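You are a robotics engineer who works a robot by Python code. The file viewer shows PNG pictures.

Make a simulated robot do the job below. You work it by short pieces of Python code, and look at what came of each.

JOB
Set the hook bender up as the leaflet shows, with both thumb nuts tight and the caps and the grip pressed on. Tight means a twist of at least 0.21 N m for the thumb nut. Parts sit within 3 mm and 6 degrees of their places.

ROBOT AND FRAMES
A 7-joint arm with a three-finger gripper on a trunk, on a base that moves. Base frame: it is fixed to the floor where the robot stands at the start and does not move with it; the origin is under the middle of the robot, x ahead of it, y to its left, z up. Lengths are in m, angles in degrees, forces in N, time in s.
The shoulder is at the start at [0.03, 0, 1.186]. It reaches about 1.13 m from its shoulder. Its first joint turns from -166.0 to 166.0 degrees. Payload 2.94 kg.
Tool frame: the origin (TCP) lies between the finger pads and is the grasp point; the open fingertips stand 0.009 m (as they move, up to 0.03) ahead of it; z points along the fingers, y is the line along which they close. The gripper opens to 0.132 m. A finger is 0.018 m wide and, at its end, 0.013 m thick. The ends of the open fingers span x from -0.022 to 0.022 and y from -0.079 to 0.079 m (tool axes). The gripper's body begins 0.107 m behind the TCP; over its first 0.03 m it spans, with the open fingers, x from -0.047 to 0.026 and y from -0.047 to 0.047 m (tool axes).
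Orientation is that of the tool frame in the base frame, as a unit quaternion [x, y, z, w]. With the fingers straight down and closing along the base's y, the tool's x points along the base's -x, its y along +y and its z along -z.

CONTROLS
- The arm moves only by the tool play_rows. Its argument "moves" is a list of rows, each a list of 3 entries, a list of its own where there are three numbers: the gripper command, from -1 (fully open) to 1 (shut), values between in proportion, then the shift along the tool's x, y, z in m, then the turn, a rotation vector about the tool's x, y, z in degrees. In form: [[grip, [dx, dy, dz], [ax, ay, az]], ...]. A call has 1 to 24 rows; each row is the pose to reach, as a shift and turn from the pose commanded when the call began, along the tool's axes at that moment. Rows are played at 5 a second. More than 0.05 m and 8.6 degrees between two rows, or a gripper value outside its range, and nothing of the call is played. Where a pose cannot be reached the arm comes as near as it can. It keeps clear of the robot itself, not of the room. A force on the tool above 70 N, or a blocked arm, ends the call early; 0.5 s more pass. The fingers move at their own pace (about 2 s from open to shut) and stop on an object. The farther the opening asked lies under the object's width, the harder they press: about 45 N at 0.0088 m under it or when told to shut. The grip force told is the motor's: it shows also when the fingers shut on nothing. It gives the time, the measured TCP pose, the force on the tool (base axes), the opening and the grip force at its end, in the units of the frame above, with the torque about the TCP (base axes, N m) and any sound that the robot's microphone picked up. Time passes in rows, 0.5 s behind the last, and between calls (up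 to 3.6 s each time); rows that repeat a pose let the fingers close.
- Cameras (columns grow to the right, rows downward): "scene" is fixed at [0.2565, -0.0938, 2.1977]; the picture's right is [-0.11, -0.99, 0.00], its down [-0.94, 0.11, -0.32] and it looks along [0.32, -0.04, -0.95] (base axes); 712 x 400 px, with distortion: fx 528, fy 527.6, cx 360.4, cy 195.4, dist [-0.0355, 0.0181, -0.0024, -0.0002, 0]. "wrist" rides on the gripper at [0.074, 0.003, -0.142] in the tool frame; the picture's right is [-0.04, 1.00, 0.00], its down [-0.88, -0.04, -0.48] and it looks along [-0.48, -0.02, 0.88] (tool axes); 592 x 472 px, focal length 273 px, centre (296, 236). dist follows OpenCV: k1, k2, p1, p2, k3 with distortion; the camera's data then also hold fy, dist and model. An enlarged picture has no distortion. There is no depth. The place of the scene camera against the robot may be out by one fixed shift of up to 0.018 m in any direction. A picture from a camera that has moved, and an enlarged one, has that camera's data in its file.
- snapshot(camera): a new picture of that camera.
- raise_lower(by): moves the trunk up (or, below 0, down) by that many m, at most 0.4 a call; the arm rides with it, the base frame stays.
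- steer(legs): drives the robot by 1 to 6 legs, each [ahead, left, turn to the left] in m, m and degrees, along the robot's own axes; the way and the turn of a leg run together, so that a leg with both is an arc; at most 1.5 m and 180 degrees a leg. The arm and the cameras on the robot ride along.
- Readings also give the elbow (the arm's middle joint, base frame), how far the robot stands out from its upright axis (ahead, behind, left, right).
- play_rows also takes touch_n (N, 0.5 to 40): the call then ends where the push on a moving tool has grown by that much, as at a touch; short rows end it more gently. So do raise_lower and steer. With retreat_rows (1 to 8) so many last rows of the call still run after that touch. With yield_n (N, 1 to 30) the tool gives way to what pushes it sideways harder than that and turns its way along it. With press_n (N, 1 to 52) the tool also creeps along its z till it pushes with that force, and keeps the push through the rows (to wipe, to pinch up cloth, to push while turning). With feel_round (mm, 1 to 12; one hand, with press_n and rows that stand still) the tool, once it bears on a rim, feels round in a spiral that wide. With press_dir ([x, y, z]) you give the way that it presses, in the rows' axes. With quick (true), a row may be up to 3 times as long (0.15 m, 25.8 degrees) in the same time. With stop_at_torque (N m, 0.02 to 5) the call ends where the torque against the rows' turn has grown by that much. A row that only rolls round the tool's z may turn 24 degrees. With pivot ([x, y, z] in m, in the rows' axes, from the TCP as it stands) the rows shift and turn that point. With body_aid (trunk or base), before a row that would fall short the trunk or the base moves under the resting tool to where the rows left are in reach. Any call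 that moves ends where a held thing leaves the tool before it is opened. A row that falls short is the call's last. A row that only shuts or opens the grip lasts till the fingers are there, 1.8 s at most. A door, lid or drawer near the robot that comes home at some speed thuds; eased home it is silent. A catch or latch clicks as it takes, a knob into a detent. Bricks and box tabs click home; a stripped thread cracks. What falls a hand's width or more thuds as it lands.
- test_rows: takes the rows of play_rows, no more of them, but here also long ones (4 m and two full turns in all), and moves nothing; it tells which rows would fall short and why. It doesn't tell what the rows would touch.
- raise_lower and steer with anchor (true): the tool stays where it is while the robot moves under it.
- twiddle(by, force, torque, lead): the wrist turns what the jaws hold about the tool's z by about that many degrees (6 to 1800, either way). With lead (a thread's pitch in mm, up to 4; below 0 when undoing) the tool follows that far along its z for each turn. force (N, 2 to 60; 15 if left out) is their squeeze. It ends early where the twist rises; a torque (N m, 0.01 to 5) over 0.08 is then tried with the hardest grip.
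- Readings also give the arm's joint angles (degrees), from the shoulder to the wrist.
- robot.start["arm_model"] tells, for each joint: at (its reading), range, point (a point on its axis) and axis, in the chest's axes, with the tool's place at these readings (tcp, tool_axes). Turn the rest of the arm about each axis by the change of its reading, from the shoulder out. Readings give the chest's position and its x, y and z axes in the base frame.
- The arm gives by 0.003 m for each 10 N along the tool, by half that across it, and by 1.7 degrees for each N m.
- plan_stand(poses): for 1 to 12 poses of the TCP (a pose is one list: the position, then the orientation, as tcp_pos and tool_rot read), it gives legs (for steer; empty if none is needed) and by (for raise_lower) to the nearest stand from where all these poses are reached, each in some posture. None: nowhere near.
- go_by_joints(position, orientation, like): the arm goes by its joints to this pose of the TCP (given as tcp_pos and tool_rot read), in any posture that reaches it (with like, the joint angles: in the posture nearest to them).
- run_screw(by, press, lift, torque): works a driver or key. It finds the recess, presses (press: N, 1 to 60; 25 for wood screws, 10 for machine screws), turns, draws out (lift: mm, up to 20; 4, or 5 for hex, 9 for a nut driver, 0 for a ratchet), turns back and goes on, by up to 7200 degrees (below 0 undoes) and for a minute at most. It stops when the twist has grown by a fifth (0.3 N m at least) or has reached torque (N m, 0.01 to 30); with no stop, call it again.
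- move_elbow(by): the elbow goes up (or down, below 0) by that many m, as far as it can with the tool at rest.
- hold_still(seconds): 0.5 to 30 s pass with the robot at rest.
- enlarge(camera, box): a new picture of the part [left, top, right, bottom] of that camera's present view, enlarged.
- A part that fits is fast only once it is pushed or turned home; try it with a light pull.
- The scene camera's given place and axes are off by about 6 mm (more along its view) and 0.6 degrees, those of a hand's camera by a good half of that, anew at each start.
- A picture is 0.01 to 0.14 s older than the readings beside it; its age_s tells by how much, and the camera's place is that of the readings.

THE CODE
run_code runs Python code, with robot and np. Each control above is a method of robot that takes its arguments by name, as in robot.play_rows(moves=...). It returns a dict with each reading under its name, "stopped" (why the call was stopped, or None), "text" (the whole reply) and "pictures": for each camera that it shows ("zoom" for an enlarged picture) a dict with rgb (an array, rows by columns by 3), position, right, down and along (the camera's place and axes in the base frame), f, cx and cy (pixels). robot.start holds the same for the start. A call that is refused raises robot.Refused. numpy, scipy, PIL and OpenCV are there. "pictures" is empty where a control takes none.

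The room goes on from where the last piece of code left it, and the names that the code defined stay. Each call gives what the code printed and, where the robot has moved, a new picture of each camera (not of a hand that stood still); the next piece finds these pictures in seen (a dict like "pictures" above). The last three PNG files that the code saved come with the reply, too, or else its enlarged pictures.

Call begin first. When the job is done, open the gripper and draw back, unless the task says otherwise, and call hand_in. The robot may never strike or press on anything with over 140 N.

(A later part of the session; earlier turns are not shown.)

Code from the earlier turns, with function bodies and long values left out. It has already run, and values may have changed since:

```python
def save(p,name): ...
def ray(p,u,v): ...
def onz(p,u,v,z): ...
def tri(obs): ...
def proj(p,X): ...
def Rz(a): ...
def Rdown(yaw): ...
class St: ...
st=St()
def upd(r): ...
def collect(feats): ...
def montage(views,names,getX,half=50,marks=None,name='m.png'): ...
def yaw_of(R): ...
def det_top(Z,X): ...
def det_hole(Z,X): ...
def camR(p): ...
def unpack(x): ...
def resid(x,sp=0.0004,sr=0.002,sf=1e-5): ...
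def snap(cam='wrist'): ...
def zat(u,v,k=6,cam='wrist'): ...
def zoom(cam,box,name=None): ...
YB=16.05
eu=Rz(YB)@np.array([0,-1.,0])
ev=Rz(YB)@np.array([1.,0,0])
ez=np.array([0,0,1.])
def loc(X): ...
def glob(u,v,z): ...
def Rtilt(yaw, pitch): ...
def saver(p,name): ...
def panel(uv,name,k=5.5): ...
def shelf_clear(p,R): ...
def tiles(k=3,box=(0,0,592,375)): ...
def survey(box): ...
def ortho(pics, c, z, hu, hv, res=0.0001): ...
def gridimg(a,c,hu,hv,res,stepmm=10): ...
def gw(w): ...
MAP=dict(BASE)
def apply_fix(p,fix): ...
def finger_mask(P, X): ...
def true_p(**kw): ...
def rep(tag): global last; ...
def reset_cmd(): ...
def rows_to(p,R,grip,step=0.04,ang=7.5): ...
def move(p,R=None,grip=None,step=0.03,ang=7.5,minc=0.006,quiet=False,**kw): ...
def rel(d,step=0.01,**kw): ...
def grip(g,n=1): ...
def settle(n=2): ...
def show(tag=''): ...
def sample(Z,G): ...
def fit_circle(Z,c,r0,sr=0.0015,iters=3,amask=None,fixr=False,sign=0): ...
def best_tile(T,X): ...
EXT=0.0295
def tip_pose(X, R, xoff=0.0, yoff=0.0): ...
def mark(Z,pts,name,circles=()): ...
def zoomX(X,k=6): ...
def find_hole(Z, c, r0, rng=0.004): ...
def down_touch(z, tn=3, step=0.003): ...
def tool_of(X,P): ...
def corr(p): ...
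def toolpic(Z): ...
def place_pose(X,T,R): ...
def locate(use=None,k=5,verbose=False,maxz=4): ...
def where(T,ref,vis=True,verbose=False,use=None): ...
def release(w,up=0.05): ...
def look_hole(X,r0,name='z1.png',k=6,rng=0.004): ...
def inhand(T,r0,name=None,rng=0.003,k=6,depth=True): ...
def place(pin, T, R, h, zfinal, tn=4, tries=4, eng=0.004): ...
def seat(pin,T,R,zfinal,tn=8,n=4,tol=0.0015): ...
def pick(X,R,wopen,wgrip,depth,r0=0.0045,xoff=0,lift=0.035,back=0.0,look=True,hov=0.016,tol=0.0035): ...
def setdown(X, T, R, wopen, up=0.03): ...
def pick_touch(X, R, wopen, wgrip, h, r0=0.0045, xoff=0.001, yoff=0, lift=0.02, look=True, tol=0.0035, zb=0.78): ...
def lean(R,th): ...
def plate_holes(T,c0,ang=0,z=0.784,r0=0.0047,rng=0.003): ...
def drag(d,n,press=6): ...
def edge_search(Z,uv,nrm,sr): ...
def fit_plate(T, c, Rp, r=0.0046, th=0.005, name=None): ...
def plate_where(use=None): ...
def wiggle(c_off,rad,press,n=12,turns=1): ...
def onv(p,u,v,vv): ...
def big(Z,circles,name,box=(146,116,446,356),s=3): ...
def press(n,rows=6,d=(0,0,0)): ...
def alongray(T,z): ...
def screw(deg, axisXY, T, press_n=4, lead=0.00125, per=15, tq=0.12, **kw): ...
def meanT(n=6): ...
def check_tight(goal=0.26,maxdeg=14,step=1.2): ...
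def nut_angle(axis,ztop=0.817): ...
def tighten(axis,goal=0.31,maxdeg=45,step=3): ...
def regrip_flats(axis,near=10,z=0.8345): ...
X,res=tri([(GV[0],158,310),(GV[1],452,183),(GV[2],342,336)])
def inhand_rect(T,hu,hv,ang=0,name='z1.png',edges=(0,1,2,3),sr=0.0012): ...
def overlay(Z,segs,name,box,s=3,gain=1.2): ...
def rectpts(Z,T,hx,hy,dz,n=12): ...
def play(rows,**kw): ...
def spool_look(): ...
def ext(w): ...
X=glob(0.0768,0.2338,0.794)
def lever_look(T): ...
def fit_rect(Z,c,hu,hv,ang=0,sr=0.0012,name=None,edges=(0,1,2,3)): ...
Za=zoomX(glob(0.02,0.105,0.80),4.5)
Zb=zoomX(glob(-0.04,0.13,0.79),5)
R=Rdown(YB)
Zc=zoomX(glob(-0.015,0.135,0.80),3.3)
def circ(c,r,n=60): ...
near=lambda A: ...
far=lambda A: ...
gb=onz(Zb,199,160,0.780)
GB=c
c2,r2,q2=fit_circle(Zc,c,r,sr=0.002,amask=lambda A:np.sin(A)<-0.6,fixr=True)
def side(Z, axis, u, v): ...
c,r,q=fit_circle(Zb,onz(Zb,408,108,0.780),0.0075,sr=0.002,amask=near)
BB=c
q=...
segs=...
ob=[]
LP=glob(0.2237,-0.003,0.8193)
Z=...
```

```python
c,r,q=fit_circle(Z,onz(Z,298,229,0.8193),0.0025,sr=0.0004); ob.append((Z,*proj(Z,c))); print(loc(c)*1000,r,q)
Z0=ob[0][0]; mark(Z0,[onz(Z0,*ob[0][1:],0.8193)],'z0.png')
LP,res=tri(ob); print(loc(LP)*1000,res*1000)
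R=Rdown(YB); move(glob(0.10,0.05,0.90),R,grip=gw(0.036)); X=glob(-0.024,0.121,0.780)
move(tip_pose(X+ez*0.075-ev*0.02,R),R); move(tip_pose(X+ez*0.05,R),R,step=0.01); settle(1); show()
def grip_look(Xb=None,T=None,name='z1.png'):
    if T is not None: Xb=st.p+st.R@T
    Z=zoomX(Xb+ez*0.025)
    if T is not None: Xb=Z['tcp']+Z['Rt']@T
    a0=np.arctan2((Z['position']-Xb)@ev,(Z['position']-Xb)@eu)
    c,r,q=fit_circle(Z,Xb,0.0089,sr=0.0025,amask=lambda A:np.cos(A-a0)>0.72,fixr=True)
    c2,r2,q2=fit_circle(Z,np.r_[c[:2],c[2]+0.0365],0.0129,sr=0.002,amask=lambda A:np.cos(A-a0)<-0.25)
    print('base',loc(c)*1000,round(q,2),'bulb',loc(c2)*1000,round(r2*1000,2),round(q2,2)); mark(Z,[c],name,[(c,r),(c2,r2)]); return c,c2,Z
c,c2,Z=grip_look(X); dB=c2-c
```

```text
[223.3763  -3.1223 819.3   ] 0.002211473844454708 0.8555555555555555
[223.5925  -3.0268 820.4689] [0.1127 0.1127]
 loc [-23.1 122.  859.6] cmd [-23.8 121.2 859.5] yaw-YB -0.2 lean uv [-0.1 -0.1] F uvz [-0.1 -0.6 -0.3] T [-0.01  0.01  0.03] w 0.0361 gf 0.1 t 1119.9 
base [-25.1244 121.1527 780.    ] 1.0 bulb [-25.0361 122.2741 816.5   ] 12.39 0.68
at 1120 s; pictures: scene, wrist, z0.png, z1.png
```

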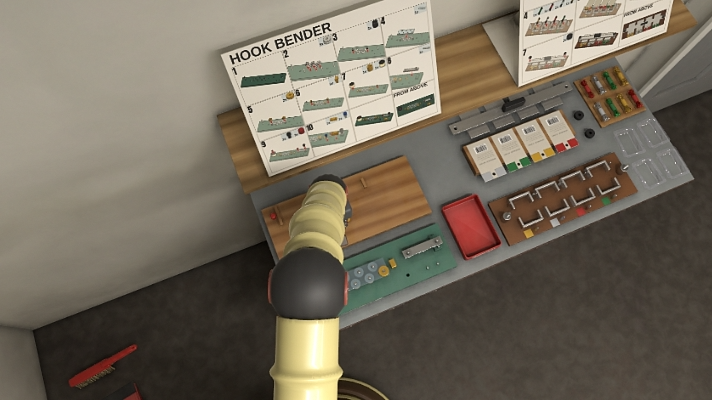

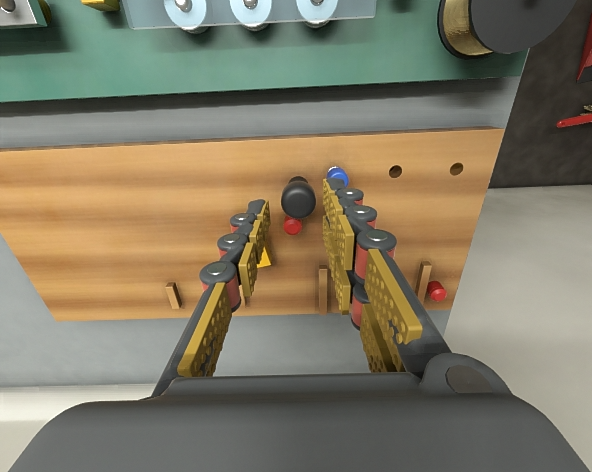

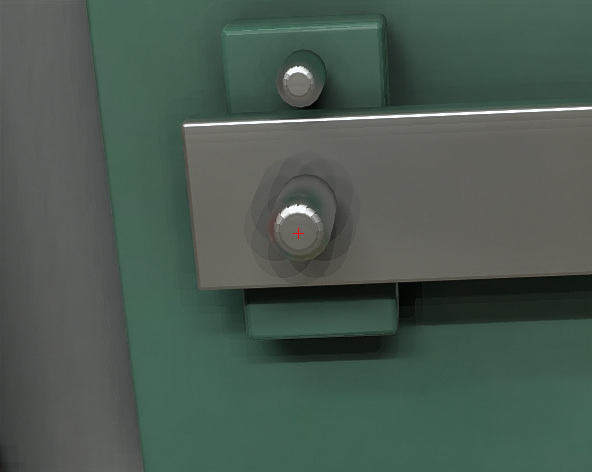

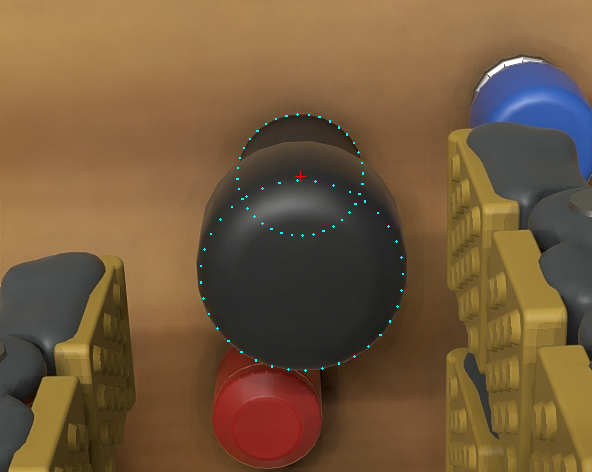

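```python
X=glob(-0.0246,0.1211,0.780)
r=move(tip_pose(X+ez*0.0245,R),R,step=0.003,touch_n=3,quiet=True); show(); assert not r['stopped']
grip(gw(0.016)); settle(3); show()
c,c2,Z=grip_look(X,name='z0.png'); T=tool_of(c,Z); print(T*1000)
rel([0,0,0.035],step=0.007); show()
c,c2,Z=grip_look(T=T); TB=tool_of(c,Z); print(TB*1000,(tool_of(c2,Z))*1000)
```

```text
loc [-23.3 120.3 834.3] cmd [-24.4 121.  834.1] yaw-YB -0.2 lean uv [-0.1 -0.1] F uvz [ 0.4 -1.2 -0.6] T [0.01 0.01 0.02] w 0.0361 gf 0.0 t 1122.2 
 loc [-25.  120.7 835.6] cmd [-24.4 121.  834.1] yaw-YB -0.2 lean uv [0.1 0.2] F uvz [0.  0.1 0.5] T [ 0.02 -0.04 -0.01] w 0.0245 gf 42.6 t 1124.4 
base [-25.1801 121.6651 780.    ] 0.91 bulb [-25.1147 123.0104 816.5   ] 12.59 0.82
[-0.8292  0.3504 54.8923]
 loc [-24.6 120.  869. ] cmd [-24.4 120.8 869. ] yaw-YB -0.2 lean uv [0.1 0.2] F uvz [-1.1 -0.3  0.1] T [-0.01  0.   -0.01] w 0.0245 gf 43.0 t 1126.1 
base [-24.3893 121.1488 813.85  ] 0.95 bulb [-24.3038 122.2208 850.35  ] 12.7 0.89
[-0.8844  0.367  54.8924] [-2.0828  0.1598 18.3969]
at 1126 s; pictures: scene, wrist, z0.png, z1.png
```

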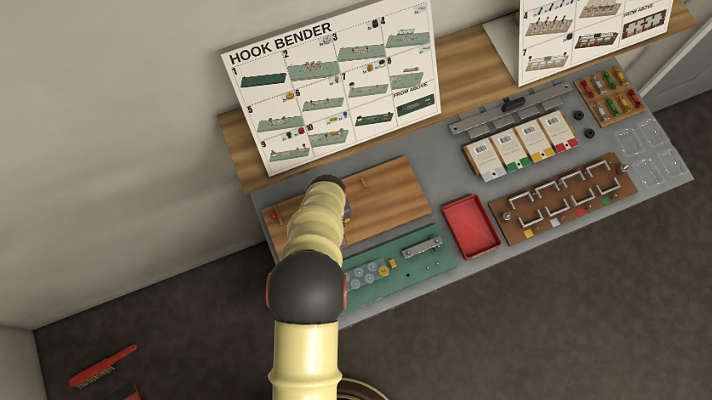

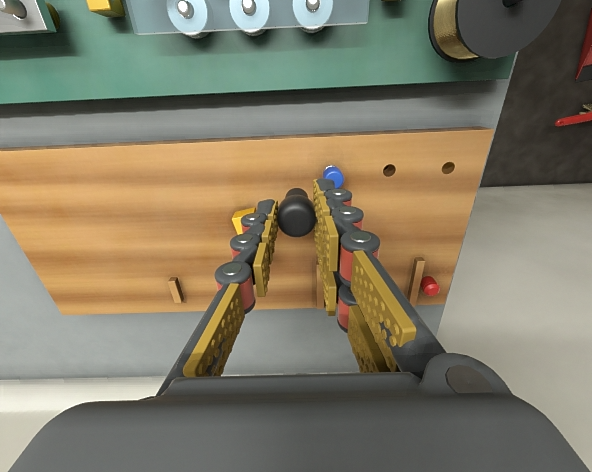

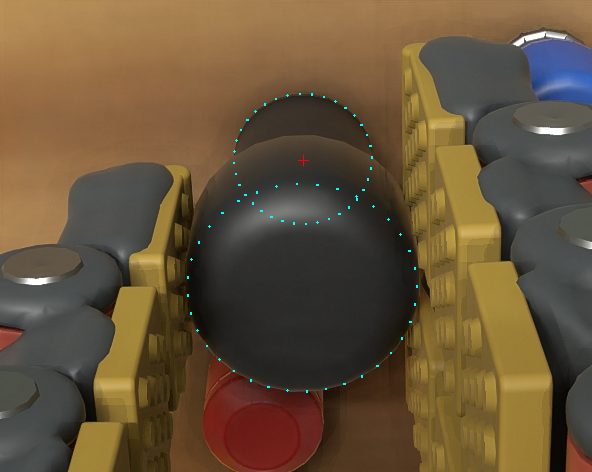

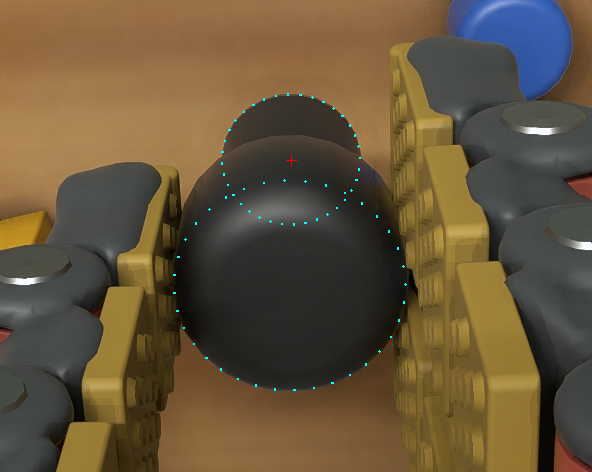

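```python
NU=['sR','hole','b1','b2','sL']
move(place_pose(glob(0.0,0.08,0.85),TB,R),R); move(place_pose(LP+ez*0.03,TB,R),R); move(place_pose(LP+ez*0.015,TB,R),R,step=0.008); move(place_pose(LP+ez*0.009,TB,R),R,step=0.005); move(place_pose(LP+ez*0.004,TB,R),R,step=0.005); show(); where(TB,LP,use=NU,verbose=True)
r=move(place_pose(np.r_[LP[:2],0.802],TB,R),R,step=0.0015,touch_n=3,quiet=True); show(); where(TB,LP,use=NU,verbose=True)
Z=zoomX(LP-ez*0.005,4.5); save(Z,'z1.png')
```

```text
loc [221.6  -3.6 879.3] cmd [223.7  -3.9 879.4] yaw-YB 0.3 lean uv [0.  0.2] F uvz [0.9 0.4 1.1] T [ 0.01 -0.04 -0.03] w 0.0245 gf 43.2 t 1132.3 
fix [ 0.78 -0.7   0.17] [-0.01 -0.01 -0.02] {'b1': 0.4, 'b2': 0.4, 'hole': 0.4, 'sR': 0.3}
  part rel. target (mm) [-1.51  0.35  4.44]
SOUND ['heard: snap']
 loc [224.3  -3.3 855.9] cmd [224.   -3.8 856.8] yaw-YB 0.3 lean uv [0.  0.2] F uvz [-0.2  0.1  0.2] T [-0.01 -0.03  0.  ] w 0.0245 gf 42.7 t 1135.6 
fix [-0.93  0.1   0.27] [0.   0.02 0.01] {'b1': 0.4, 'b2': 0.7, 'hole': 0.5, 'sR': 0.1}
  part rel. target (mm) [ -0.17   0.23 -18.7 ]
at 1136 s; pictures: scene, wrist, z1.png
```

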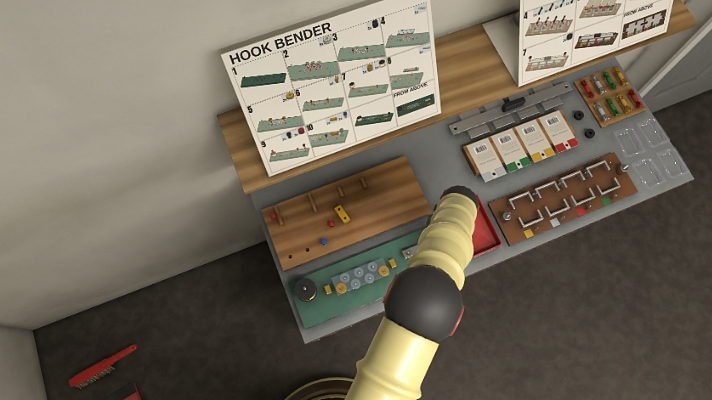

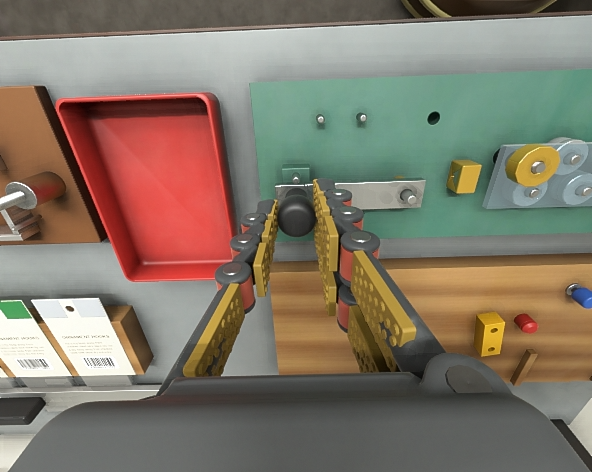

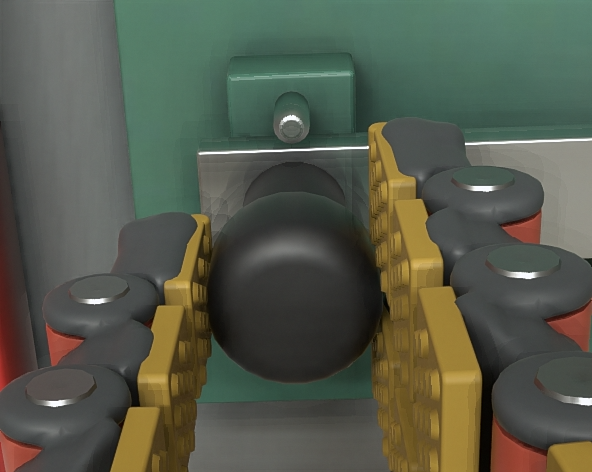

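```python
r=press(18,10); print(r['mean force']); where(TB,LP,use=NU); z0=st.p[2]
r=press(1,6); 
r=move(np.r_[st.c[:2],z0+0.0045],step=0.001,touch_n=6,quiet=True); show(); settle(6); print(st.r['mean force']); where(TB,LP,use=NU)
Z=zoomX(LP-ez*0.005,4.5); save(Z,'z1.png')
```

```text
press loc [224.5  -3.1 855.9] cmd [224.   -3.8 855.9] yaw-YB -0.2 lean uv [0.1 0.1] F uvz [-1.4 -3.  16.8] T [-0.02  0.04  0.02] w 0.0245 gf 43.1 t 1137.9 
[-3.95, 2.23, 16.77]
  part rel. target (mm) [  0.13   0.6  -18.64]
press loc [224.2  -3.7 856. ] cmd [224.   -3.8 856. ] yaw-YB -0.2 lean uv [0.2 0.1] F uvz [1.5 0.8 0.1] T [-0.08 -0.06  0.01] w 0.0245 gf 42.7 t 1139.3 
 loc [225.1  -4.  861.1] cmd [224.5  -3.9 860.8] yaw-YB -0.2 lean uv [ 0.1 -0. ] F uvz [-0.5 -1.  -2. ] T [-0.05 -0.02  0.  ] w 0.0245 gf 42.5 t 1140.6 
[-0.05, 0.35, -1.84]
  part rel. target (mm) [  0.35   0.42 -14.93]
at 1142 s; pictures: scene, wrist, z1.png
```

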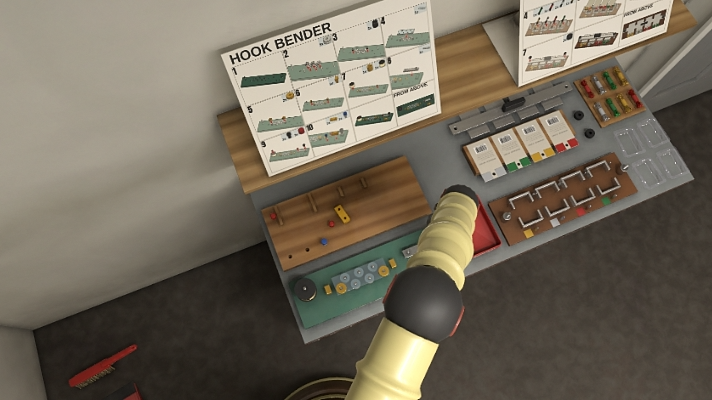

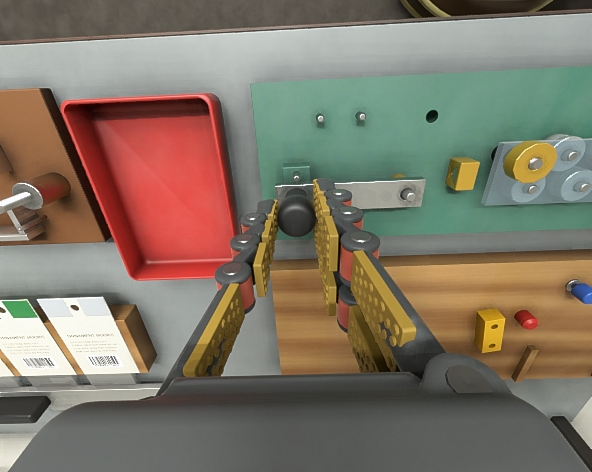

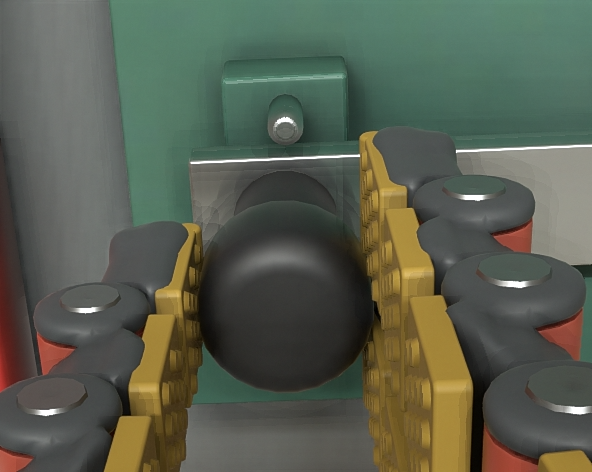

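```python
r=move(place_pose(np.r_[LP[:2],0.799],TB,R),R,step=0.001,touch_n=5,quiet=True); show()
release(0.036,0.05)
move(glob(0.08,0.07,0.89),R,grip=gw(0.024)); X=glob(-0.0188,0.154,0.793)
move(tip_pose(X+ez*0.03-ev*0.025,R),R); move(tip_pose(X+ez*0.010-ev*0.004,R),R,step=0.01); settle(1); show()
def cap_look(Xb=None,T=None,name='z1.png',h=0.013):
    if T is not None: Xb=st.p+st.R@T
    Z=zoomX(Xb+ez*0.008)
    if T is not None: Xb=Z['tcp']+Z['Rt']@T
    a0=np.arctan2((Z['position']-Xb)@ev,(Z['position']-Xb)@eu)
    c,r,q=fit_circle(Z,Xb,0.0074,sr=0.002,amask=lambda A:np.cos(A-a0)>0.35,fixr=True)
    c2,r2,q2=find_hole(Z,c+ez*h,0.0046,0.002)
    print('foot',(loc(c)*1000).round(2),round(q,2),'top',(loc(c2)*1000).round(2),round(r2*1000,2),round(q2,2),'d',((loc(c2)-loc(c))*1000).round(2)); mark(Z,[c],name,[(c,r),(c2,r2)]); return c,c2,Z
c,c2,Z=cap_look(np.r_[X[:2],0.780])
```

```text
loc [225.   -3.2 857. ] cmd [224.2  -3.9 857.1] yaw-YB -0.2 lean uv [0.2 0.1] F uvz [ 0.7  0.5 -0.6] T [-0.1  -0.04  0.05] w 0.0245 gf 43.1 t 1143.9 STOP stopped in row 7: the force on the tool changed by as much a
 loc [-18.5 150.  832.5] cmd [-18.7 149.9 832.5] yaw-YB -0.2 lean uv [-0.  -0.2] F uvz [-0.5  0.5 -0.1] T [0.02 0.04 0.03] w 0.0236 gf 0.1 t 1152.1 
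foot [-18.22 152.43 780.  ] 0.63 top [-18.15 154.27 793.  ] 4.68 0.69 d [ 0.06  1.84 13.  ]
at 1152 s; pictures: scene, wrist, z1.png
```

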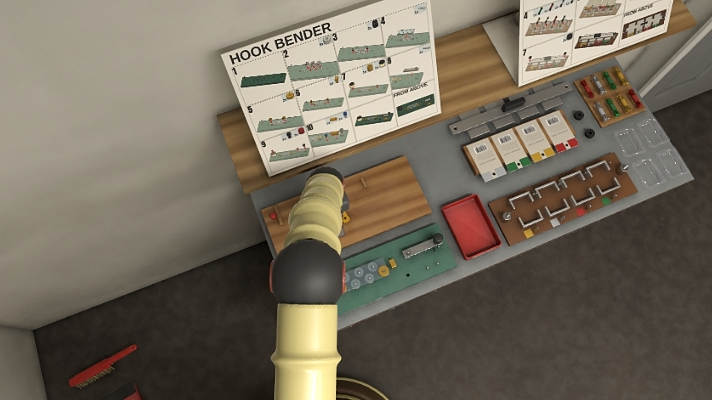

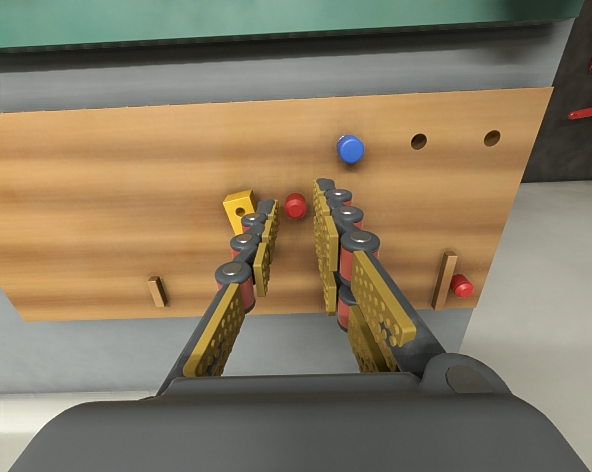

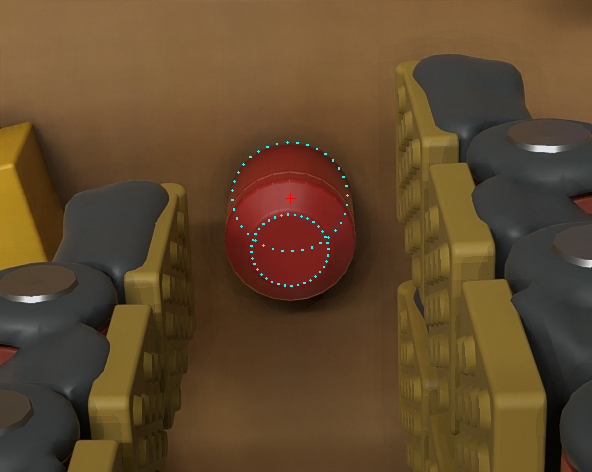

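```python
a0=np.arctan2((Z['position']-c)@ev,(Z['position']-c)@eu)
cf,rf,qf=fit_circle(Z,c+0.0005*ev,0.0079,sr=0.0007,amask=lambda A:np.cos(A-a0)>0.05); print(loc(cf)*1000,rf,qf)
cs_,rs_,qs=fit_circle(Z,onz(Z,290,236,0.792),0.0079,sr=0.0006); print(loc(cs_)*1000,rs_,qs)
def z_on_axis(Z,c,axis):
    o=Z['position'];d=c-o; t=((axis-o)[:2]@d[:2])/(d[:2]@d[:2]); return (o+t*d)[2],t
print(z_on_axis(Z,cs_,cf),z_on_axis(Z,c2,cf))
overlay(Z,[(circ(cf,rf),'cyan'),(circ(cs_,rs_),'yellow'),(circ(c2,0.00468),'cyan')],'z1.png',(200,120,380,320),5,gain=1.6)
```

```text
[-18.2169 152.9944 780.    ] 0.00789616940997122 0.9545454545454546
[-18.1984 152.9171 792.    ] 0.008370044925047117 0.5444444444444444
(np.float64(0.7918147177213897), np.float64(1.0010039262716268)) (np.float64(0.7960323314452576), np.float64(0.9834802234579488))
at 1152 s; pictures: z1.png
```

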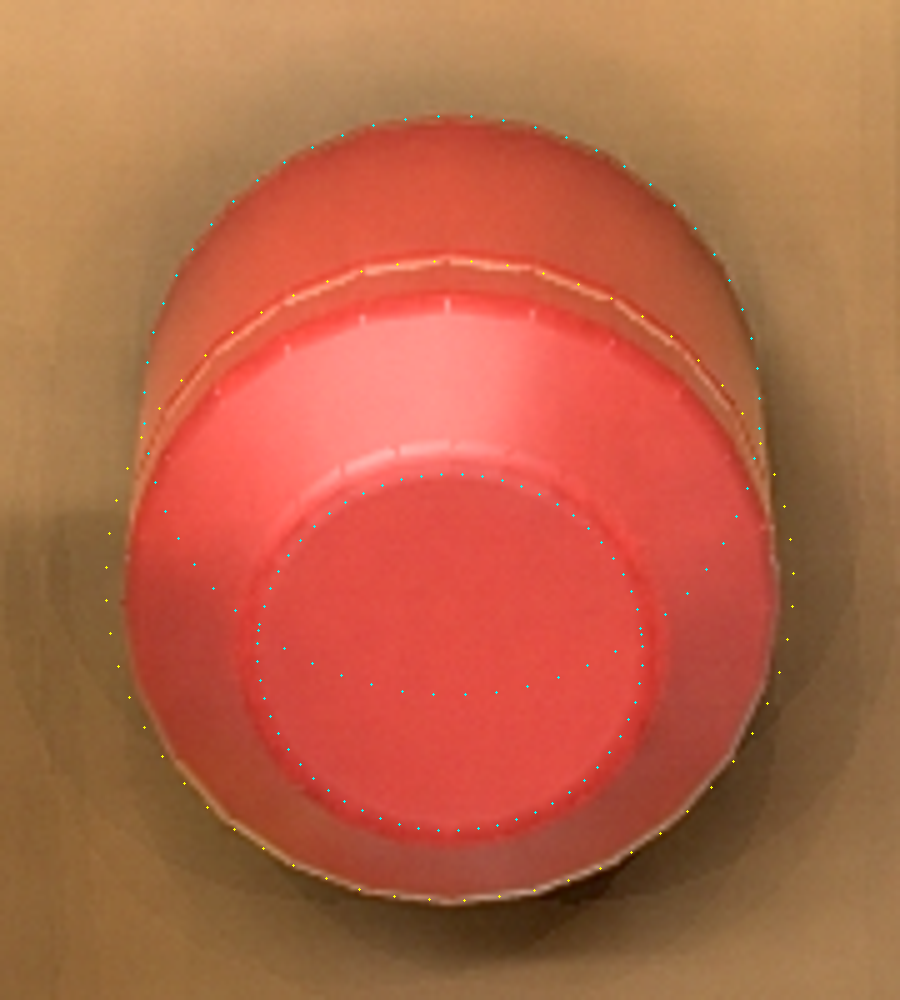

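```python
def cap_look(Xb=None,T=None,name='z1.png',h=0.016):
    if T is not None: Xb=st.p+st.R@T
    Z=zoomX(Xb+ez*0.008)
    if T is not None: Xb=Z['tcp']+Z['Rt']@T
    a0=np.arctan2((Z['position']-Xb)@ev,(Z['position']-Xb)@eu)
    c2,r2,q2=find_hole(Z,Xb+ez*h,0.0046,0.003)
    c,r,q=fit_circle(Z,c2-ez*h,0.0079,sr=0.0012,amask=lambda A:np.cos(A-a0)>0.45,fixr=True)
    print('foot',(loc(c)*1000).round(2),round(q,2),'top',(loc(c2)*1000).round(2),round(r2*1000,2),round(q2,2),'d',((loc(c2)-loc(c))*1000).round(2)); mark(Z,[c],name,[(c,r),(c2,r2)]); return c,c2,Z
X=glob(-0.0183,0.153,0.780)
move(tip_pose(X+ez*0.02,R),R,step=0.01)
r=move(tip_pose(X+ez*0.003,R),R,step=0.003,touch_n=3,quiet=True); show(); assert st.p[2]<0.816
grip(gw(0.006)); settle(3); show()
c,c2,Z=cap_look(X,name='z0.png'); T=tool_of(c,Z); print(T*1000)
rel(ez*0.012,step=0.004); rel(ez*0.02-ev*0.02,step=0.01); show()
c,c2,Z=cap_look(T=T); TB=tool_of(c,Z); print(TB*1000,(tool_of(c2,Z))*1000)
```

```text
loc [-19.3 152.9 812.5] cmd [-18.4 153.  812.5] yaw-YB -0.2 lean uv [-0.  -0.2] F uvz [ 0.6 -0.1 -1. ] T [-0.02 -0.01  0.01] w 0.0236 gf 0.0 t 1154.3 
 loc [-19.1 152.5 812.1] cmd [-18.4 153.  812.5] yaw-YB -0.2 lean uv [0.1 0.1] F uvz [0.7 0.7 0.1] T [ 0.   -0.02  0.01] w 0.0144 gf 37.8 t 1156.2 
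foot [-19.36 153.07 780.  ] 0.78 top [-19.3  152.71 796.  ] 4.98 0.72 d [ 0.07 -0.36 16.  ]
[-0.1841  0.7005 32.5637]
 loc [-19.9 133.5 845. ] cmd [-18.6 133.2 844.6] yaw-YB 0.4 lean uv [-0.  -0.1] F uvz [ 0.2  0.3 -0.5] T [ 0.02 -0.02 -0.01] w 0.0144 gf 37.4 t 1158.3 
foot [-19.58 133.84 811.93] 0.94 top [-19.25 133.69 827.93] 5.01 0.82 d [ 0.34 -0.15 16.  ]
[-0.1691  0.8571 32.5637] [ 0.0132  0.5227 16.564 ]
at 1158 s; pictures: scene, wrist, z0.png, z1.png
```

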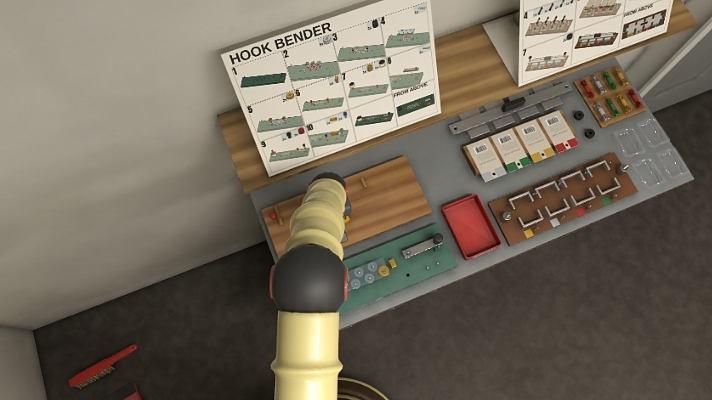

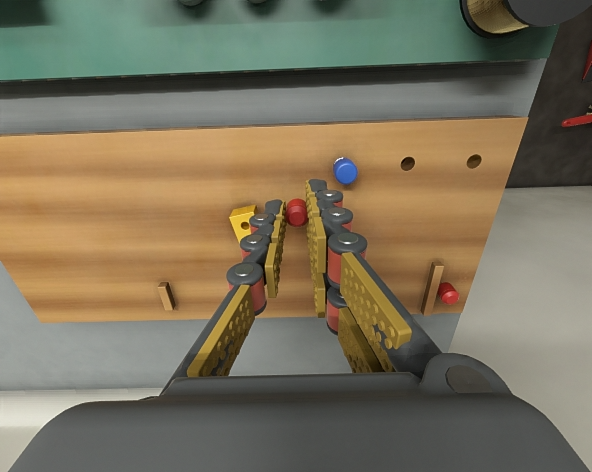

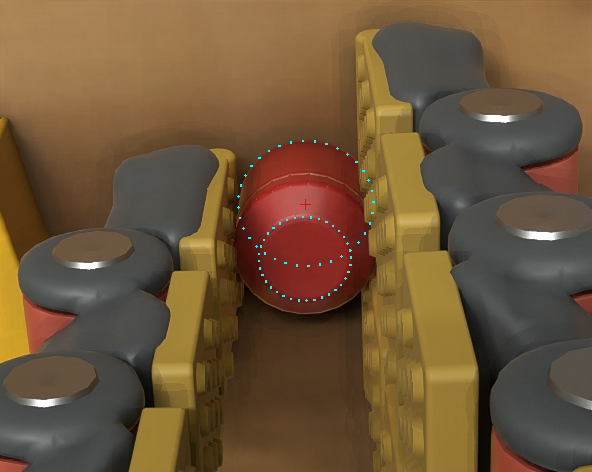

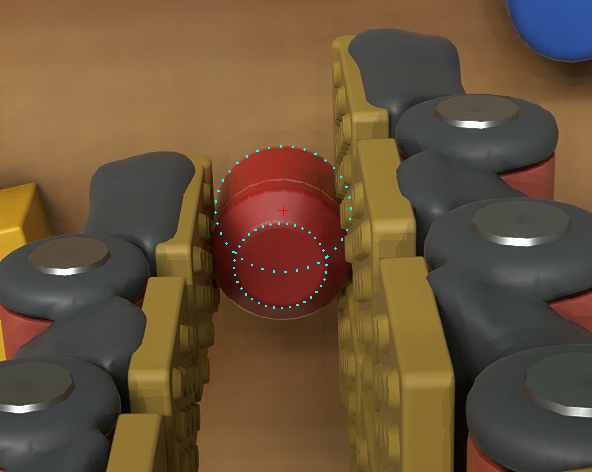

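```python
TB=np.array([-0.0001,0.0007,0.03256])
def push_on(pin,TB,R,zend,use,tries=6,tn=3):
    move(place_pose(pin+ez*0.02,TB,R),R,step=0.02); move(place_pose(pin+ez*0.009,TB,R),R,step=0.006)
    for i in range(tries):
        move(place_pose(pin+ez*0.004,TB,R),R,step=0.005)
        r=move(place_pose(np.r_[pin[:2],zend],TB,R),R,step=0.0015,touch_n=tn,quiet=True); show('try %d'%i); e=where(TB,pin,use=use)
        if e[2]<-0.003: return e
        rel([0,0,0.003])
    raise RuntimeError('not on')
pin=MAP['pivot']; move(place_pose(glob(0.03,0.08,0.85),TB,R),R); move(place_pose(pin+ez*0.04,TB,R),R)
e=push_on(pin,TB,R,0.802,NU); Z=zoomX(pin,5); save(Z,'z1.png')
```

```text
try 0 loc [140.9  -4.1 835. ] cmd [140.4  -3.7 834.6] yaw-YB 0.0 lean uv [0.  0.2] F uvz [ 1.  -1.   2.7] T [-0.05 -0.01  0.  ] w 0.0144 gf 37.4 t 1166.4 
  part rel. target (mm) [ -0.3    0.05 -10.69]
at 1166 s; pictures: scene, wrist, z1.png
```

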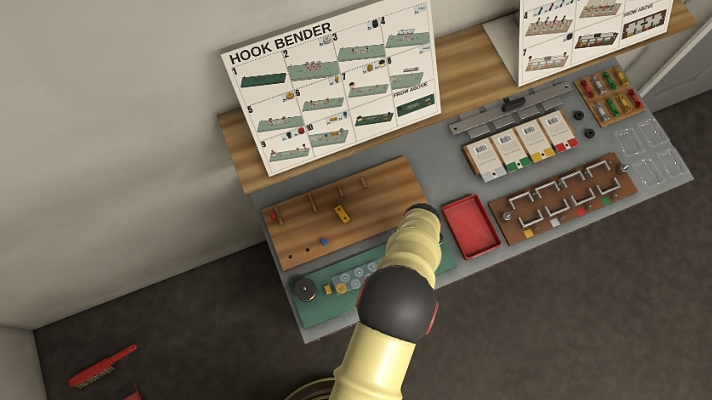

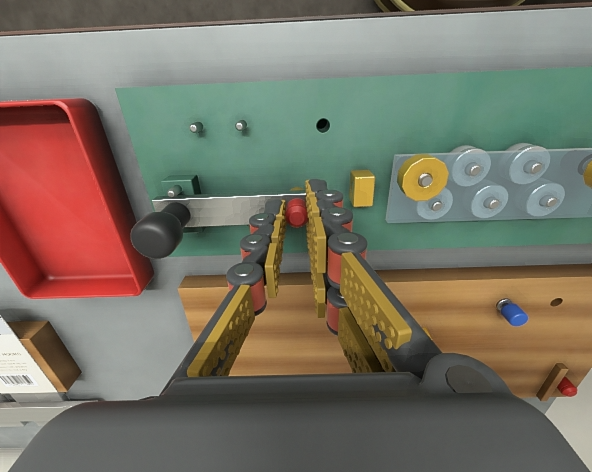

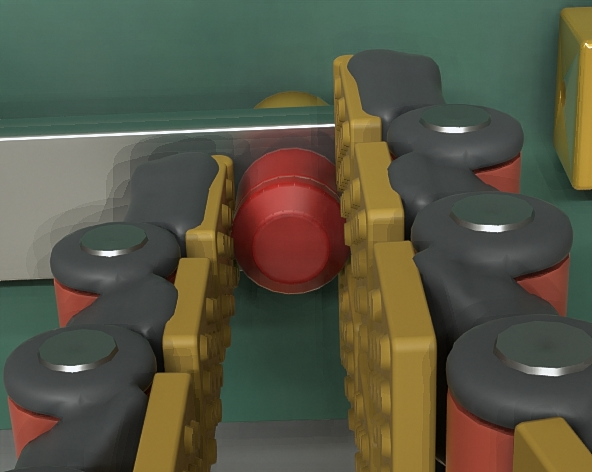

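```python
r=press(18,10); print(r['mean force']); where(TB,pin,use=NU); c,c2,Z=cap_look(T=TB); print(tool_of(c2,Z)*1000)
```

```text
SOUND ['heard: snap']
press loc [141.   -3.8 834.7] cmd [140.4  -3.7 834.7] yaw-YB 0.2 lean uv [0.1 0.1] F uvz [-1.4 -5.4 18.5] T [-0.03  0.11  0.01] w 0.0144 gf 37.4 t 1168.6 
[-4.98, 0.64, 16.96]
  part rel. target (mm) [ -0.14   0.25 -11.03]
foot [140.13  -3.84 802.8 ] 0.87 top [140.37  -3.85 818.8 ] 4.97 0.76 d [ 0.24 -0.01 16.  ]
[ 0.035   0.5743 16.5601]
at 1169 s; pictures: scene, wrist, z1.png
```

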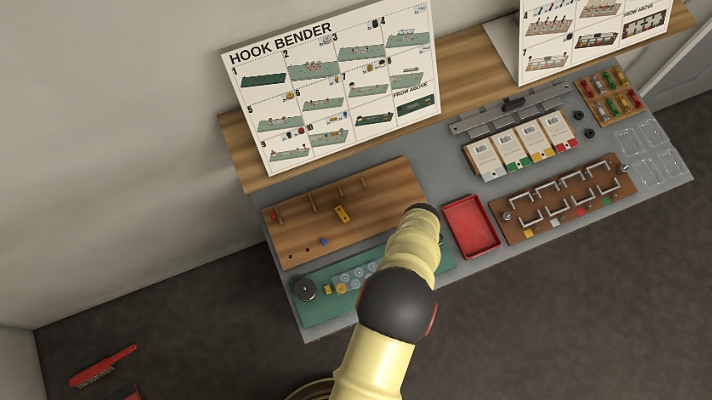

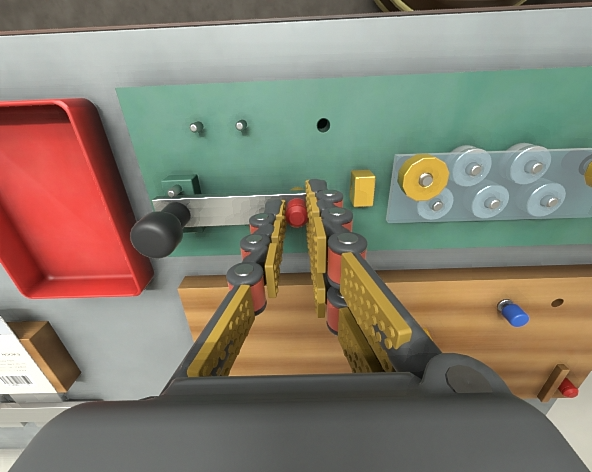

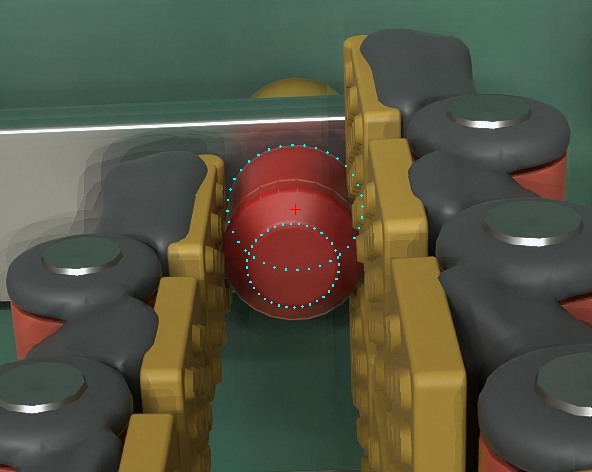

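```python
def pull_test(TB,pin,use):
    press(1,6); r=rel([0,0,0.004],step=0.0008,touch_n=3,quiet=True); show('pull'); settle(4); print(st.r['mean force']); e=where(TB,pin,use=use)
    press(10,6); press(1,5); return e
pull_test(TB,pin,NU)
release(0.024,0.06)
R=Rtilt(YB,17.5); move(glob(0.0,0.06,0.91),Rdown(YB)); move(tip_pose(glob(-0.16,0.12,0.86),R),R); move(tip_pose(glob(-0.16,0.212,0.82),R),R,step=0.015); settle(1); show(); print(shelf_clear(st.p,st.R))
X=glob(-0.158,0.2305,0.780); c,c2,Z=cap_look(X)
Z=zoomX(X,3.5); gridimg(ortho(Z,(-0.155,0.225),0.788,0.04,0.04,0.0001),(-0.155,0.225),0.04,0.04,0.0001).save('z2.png')
```

```text
press loc [141.4  -4.  835.4] cmd [140.4  -3.7 835.4] yaw-YB 0.2 lean uv [0.2 0.1] F uvz [ 1.6  1.1 -0.9] T [-0.18 -0.06  0.  ] w 0.0144 gf 37.3 t 1170.0 
pull loc [141.3  -4.  835.4] cmd [140.4  -3.7 835.4] yaw-YB 0.2 lean uv [0.5 0.2] F uvz [ 1.7 -1.1 -1.1] T [-0.13  0.01  0.01] w 0.0144 gf 37.5 t 1171.2 STOP stopped in row 4: the force on the tool changed by as much a
[-0.31, -0.93, -0.95]
  part rel. target (mm) [  0.22   0.1  -10.39]
press loc [141.3  -4.  835.3] cmd [140.4  -3.7 835.3] yaw-YB 0.0 lean uv [ 0.3 -0.2] F uvz [-0.  -2.  10.2] T [-0.02  0.13 -0.03] w 0.0144 gf 37.5 t 1173.5 
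press loc [141.3  -4.  835.3] cmd [140.4  -3.7 835.3] yaw-YB 0.0 lean uv [0.5 0. ] F uvz [ 0.  -1.   0.3] T [-0.11  0.03  0.  ] w 0.0144 gf 37.7 t 1174.7 
 loc [-159.   203.2  847.3] cmd [-160.4  203.   848.6] yaw-YB 0.2 lean uv [ 0.3 17.1] F uvz [0.4 0.7 0.1] T [0. 0. 0.] w 0.024 gf 0.0 t 1184.7 
0.028734623747325855
foot [-161.7   227.33  780.  ] 0.48 top [-161.1   227.54  796.  ] 4.4 0.4 d [ 0.59  0.2  16.  ]
at 1185 s; pictures: scene, wrist, z1.png, z2.png
```

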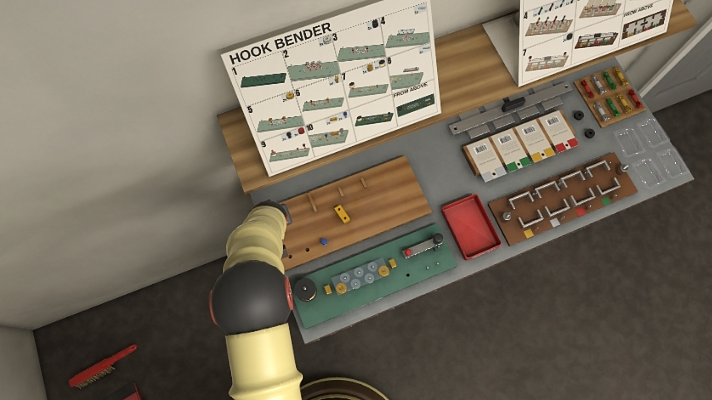

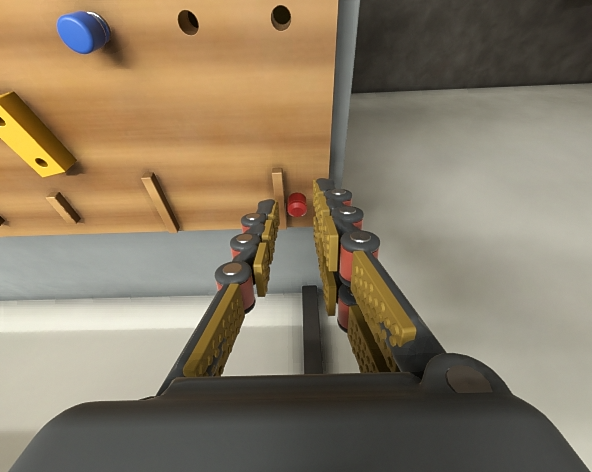

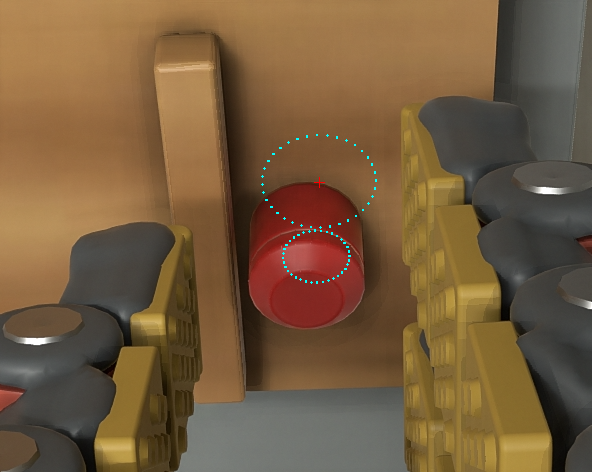

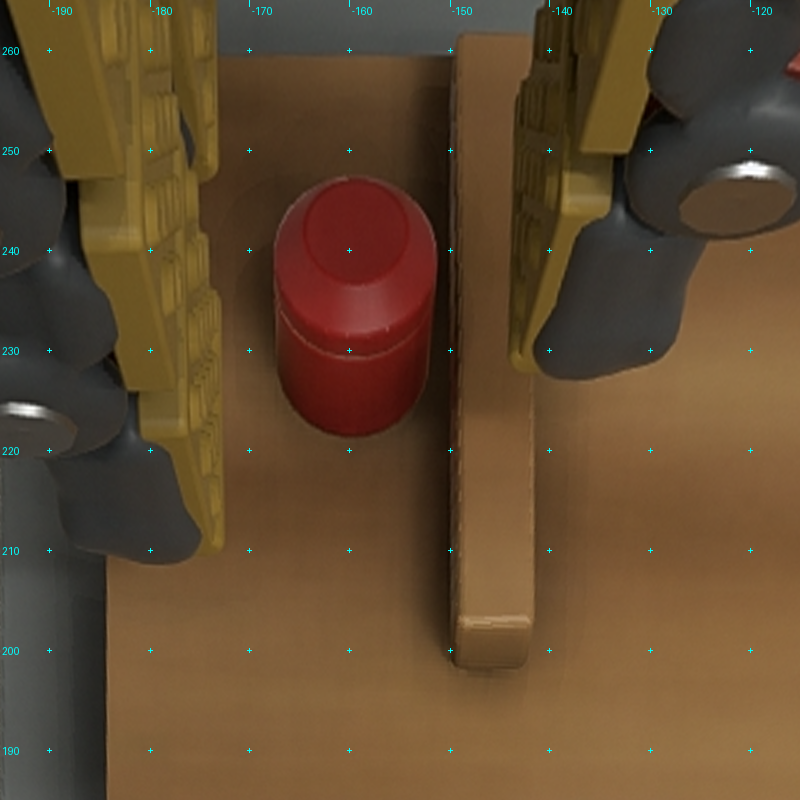

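```python
X=glob(-0.1593,0.2355,0.780); c,c2,Z=cap_look(X,name='z0.png'); X=np.r_[(c[:2]+c2[:2])/2,0.780]
R=Rtilt(YB,18.3); s=np.sin(np.radians(18.3))
# contact point at z=0.791, tool x=+6 mm, 2.2 mm up from the fingertip
G=X+ez*0.011-R@np.array([0.006,0,EXT-0.0022])
print(shelf_clear(G,R),shelf_clear(G+ez*0.012,R))
move(G+ez*0.012-ev*0.002,R,step=0.01,grip=gw(0.023)); show()
r=move(G-ez*0.003,R,step=0.0015,touch_n=2.5,quiet=True); show(); print('above plan by',(st.p-G)[2]*1000)
Z=zoomX(X+ez*0.008); save(Z,'z1.png')
```

```text
foot [-159.6   235.03  780.  ] 0.84 top [-159.54  234.98  796.  ] 5.03 0.91 d [ 0.05 -0.05 16.  ]
0.013018999433355813 0.008787602894640277
 loc [-159.6  230.6  832.1] cmd [-159.6  230.2  831. ] yaw-YB -0.1 lean uv [-0.2 18. ] F uvz [-0.2  0.5  0.6] T [-0.01  0.   -0.01] w 0.024 gf 0.0 t 1186.0 
 loc [-159.3  233.1  817.8] cmd [-159.6  231.9  817.6] yaw-YB -0.1 lean uv [-0.1 17.9] F uvz [ 0.   0.4 -0.4] T [-0.01  0.03  0.04] w 0.024 gf 0.1 t 1189.0 STOP stopped in row 11: the force on the tool changed by as much 
above plan by -1.0032702754284584
at 1189 s; pictures: scene, wrist, z0.png, z1.png
```

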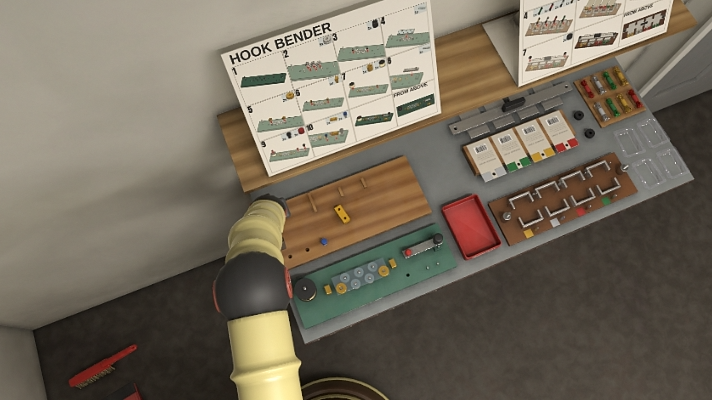

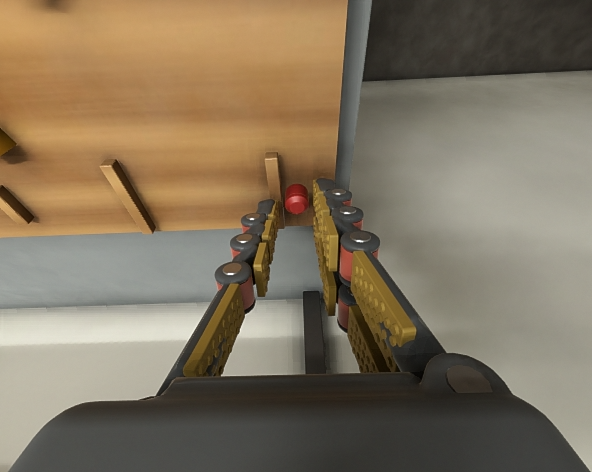

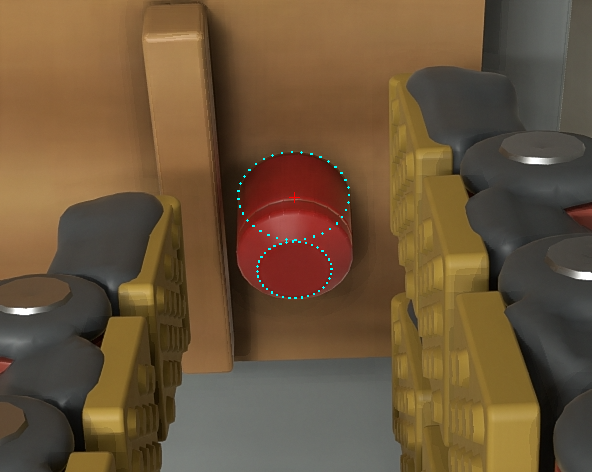

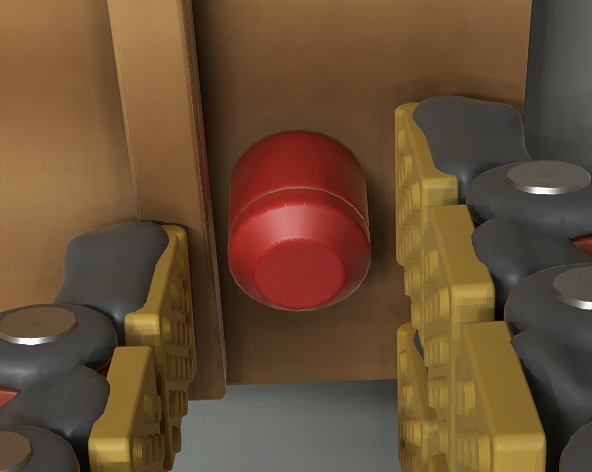

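```python
for i in range(4):
    c,c2,Z=cap_look(X,name='z0.png'); t=tool_of(c2-ez*0.005,Z); print('contact in tool',t*1000)
    if 0.0042<t[0]<0.0068: break
    rel(ez*0.003-ev*(t[0]-0.0055)*0.7,step=0.003); r=rel(-ez*0.006,step=0.0015,touch_n=2.5,quiet=True); show()
else: raise RuntimeError('position')
grip(gw(0.012)); settle(2); show(); c,c2,Z=cap_look(X,name='z0.png'); T=tool_of(c,Z)
rel(ez*0.011-ev*0.002,step=0.003); show(); c,c2,Z=cap_look(T=T); print(tool_of(c,Z)*1000,T*1000)
```

```text
foot [-159.94  234.57  780.  ] 0.71 top [-159.98  234.45  796.  ] 4.95 0.63 d [-0.04 -0.11 16.  ]
contact in tool [ 6.918   0.8897 25.9341]
 loc [-157.7  231.6  820.2] cmd [-159.4  231.   820.2] yaw-YB -0.1 lean uv [-0.2 18. ] F uvz [0.5 0.2 0.2] T [-0.01 -0.01 -0.01] w 0.024 gf 0.0 t 1191.2 STOP stopped in row 5: the force on the tool changed by as much a
foot [-159.78  235.29  780.  ] 0.72 top [-159.79  235.35  796.  ] 5.0 0.62 d [-0.01  0.06 16.  ]
contact in tool [ 5.0312  1.7615 27.7058]
 loc [-157.8  232.   820. ] cmd [-159.4  231.   820.2] yaw-YB -0.1 lean uv [-0.1 17.9] F uvz [ 0.5 -0.1  0.6] T [ 0.   -0.01  0.  ] w 0.016 gf 16.9 t 1192.6 
foot [-158.12  235.34  780.  ] 0.69 top [-158.08  235.44  796.  ] 5.01 0.6 d [ 0.03  0.1  16.  ]
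 loc [-157.   230.2  828.8] cmd [-159.   229.2  829.7] yaw-YB -0.2 lean uv [-0.1 18. ] F uvz [-0.5  0.  -1. ] T [ 0.03 -0.03  0.  ] w 0.016 gf 16.7 t 1193.9 
foot [-157.18  233.52  790.4 ] 0.61 top [-157.18  233.51  806.4 ] 5.0 0.76 d [ 0.01 -0.01 16.  ]
[ 8.7618  0.0651 37.8722] [ 8.777   0.0395 37.8671]
at 1194 s; pictures: scene, wrist, z0.png, z1.png
```

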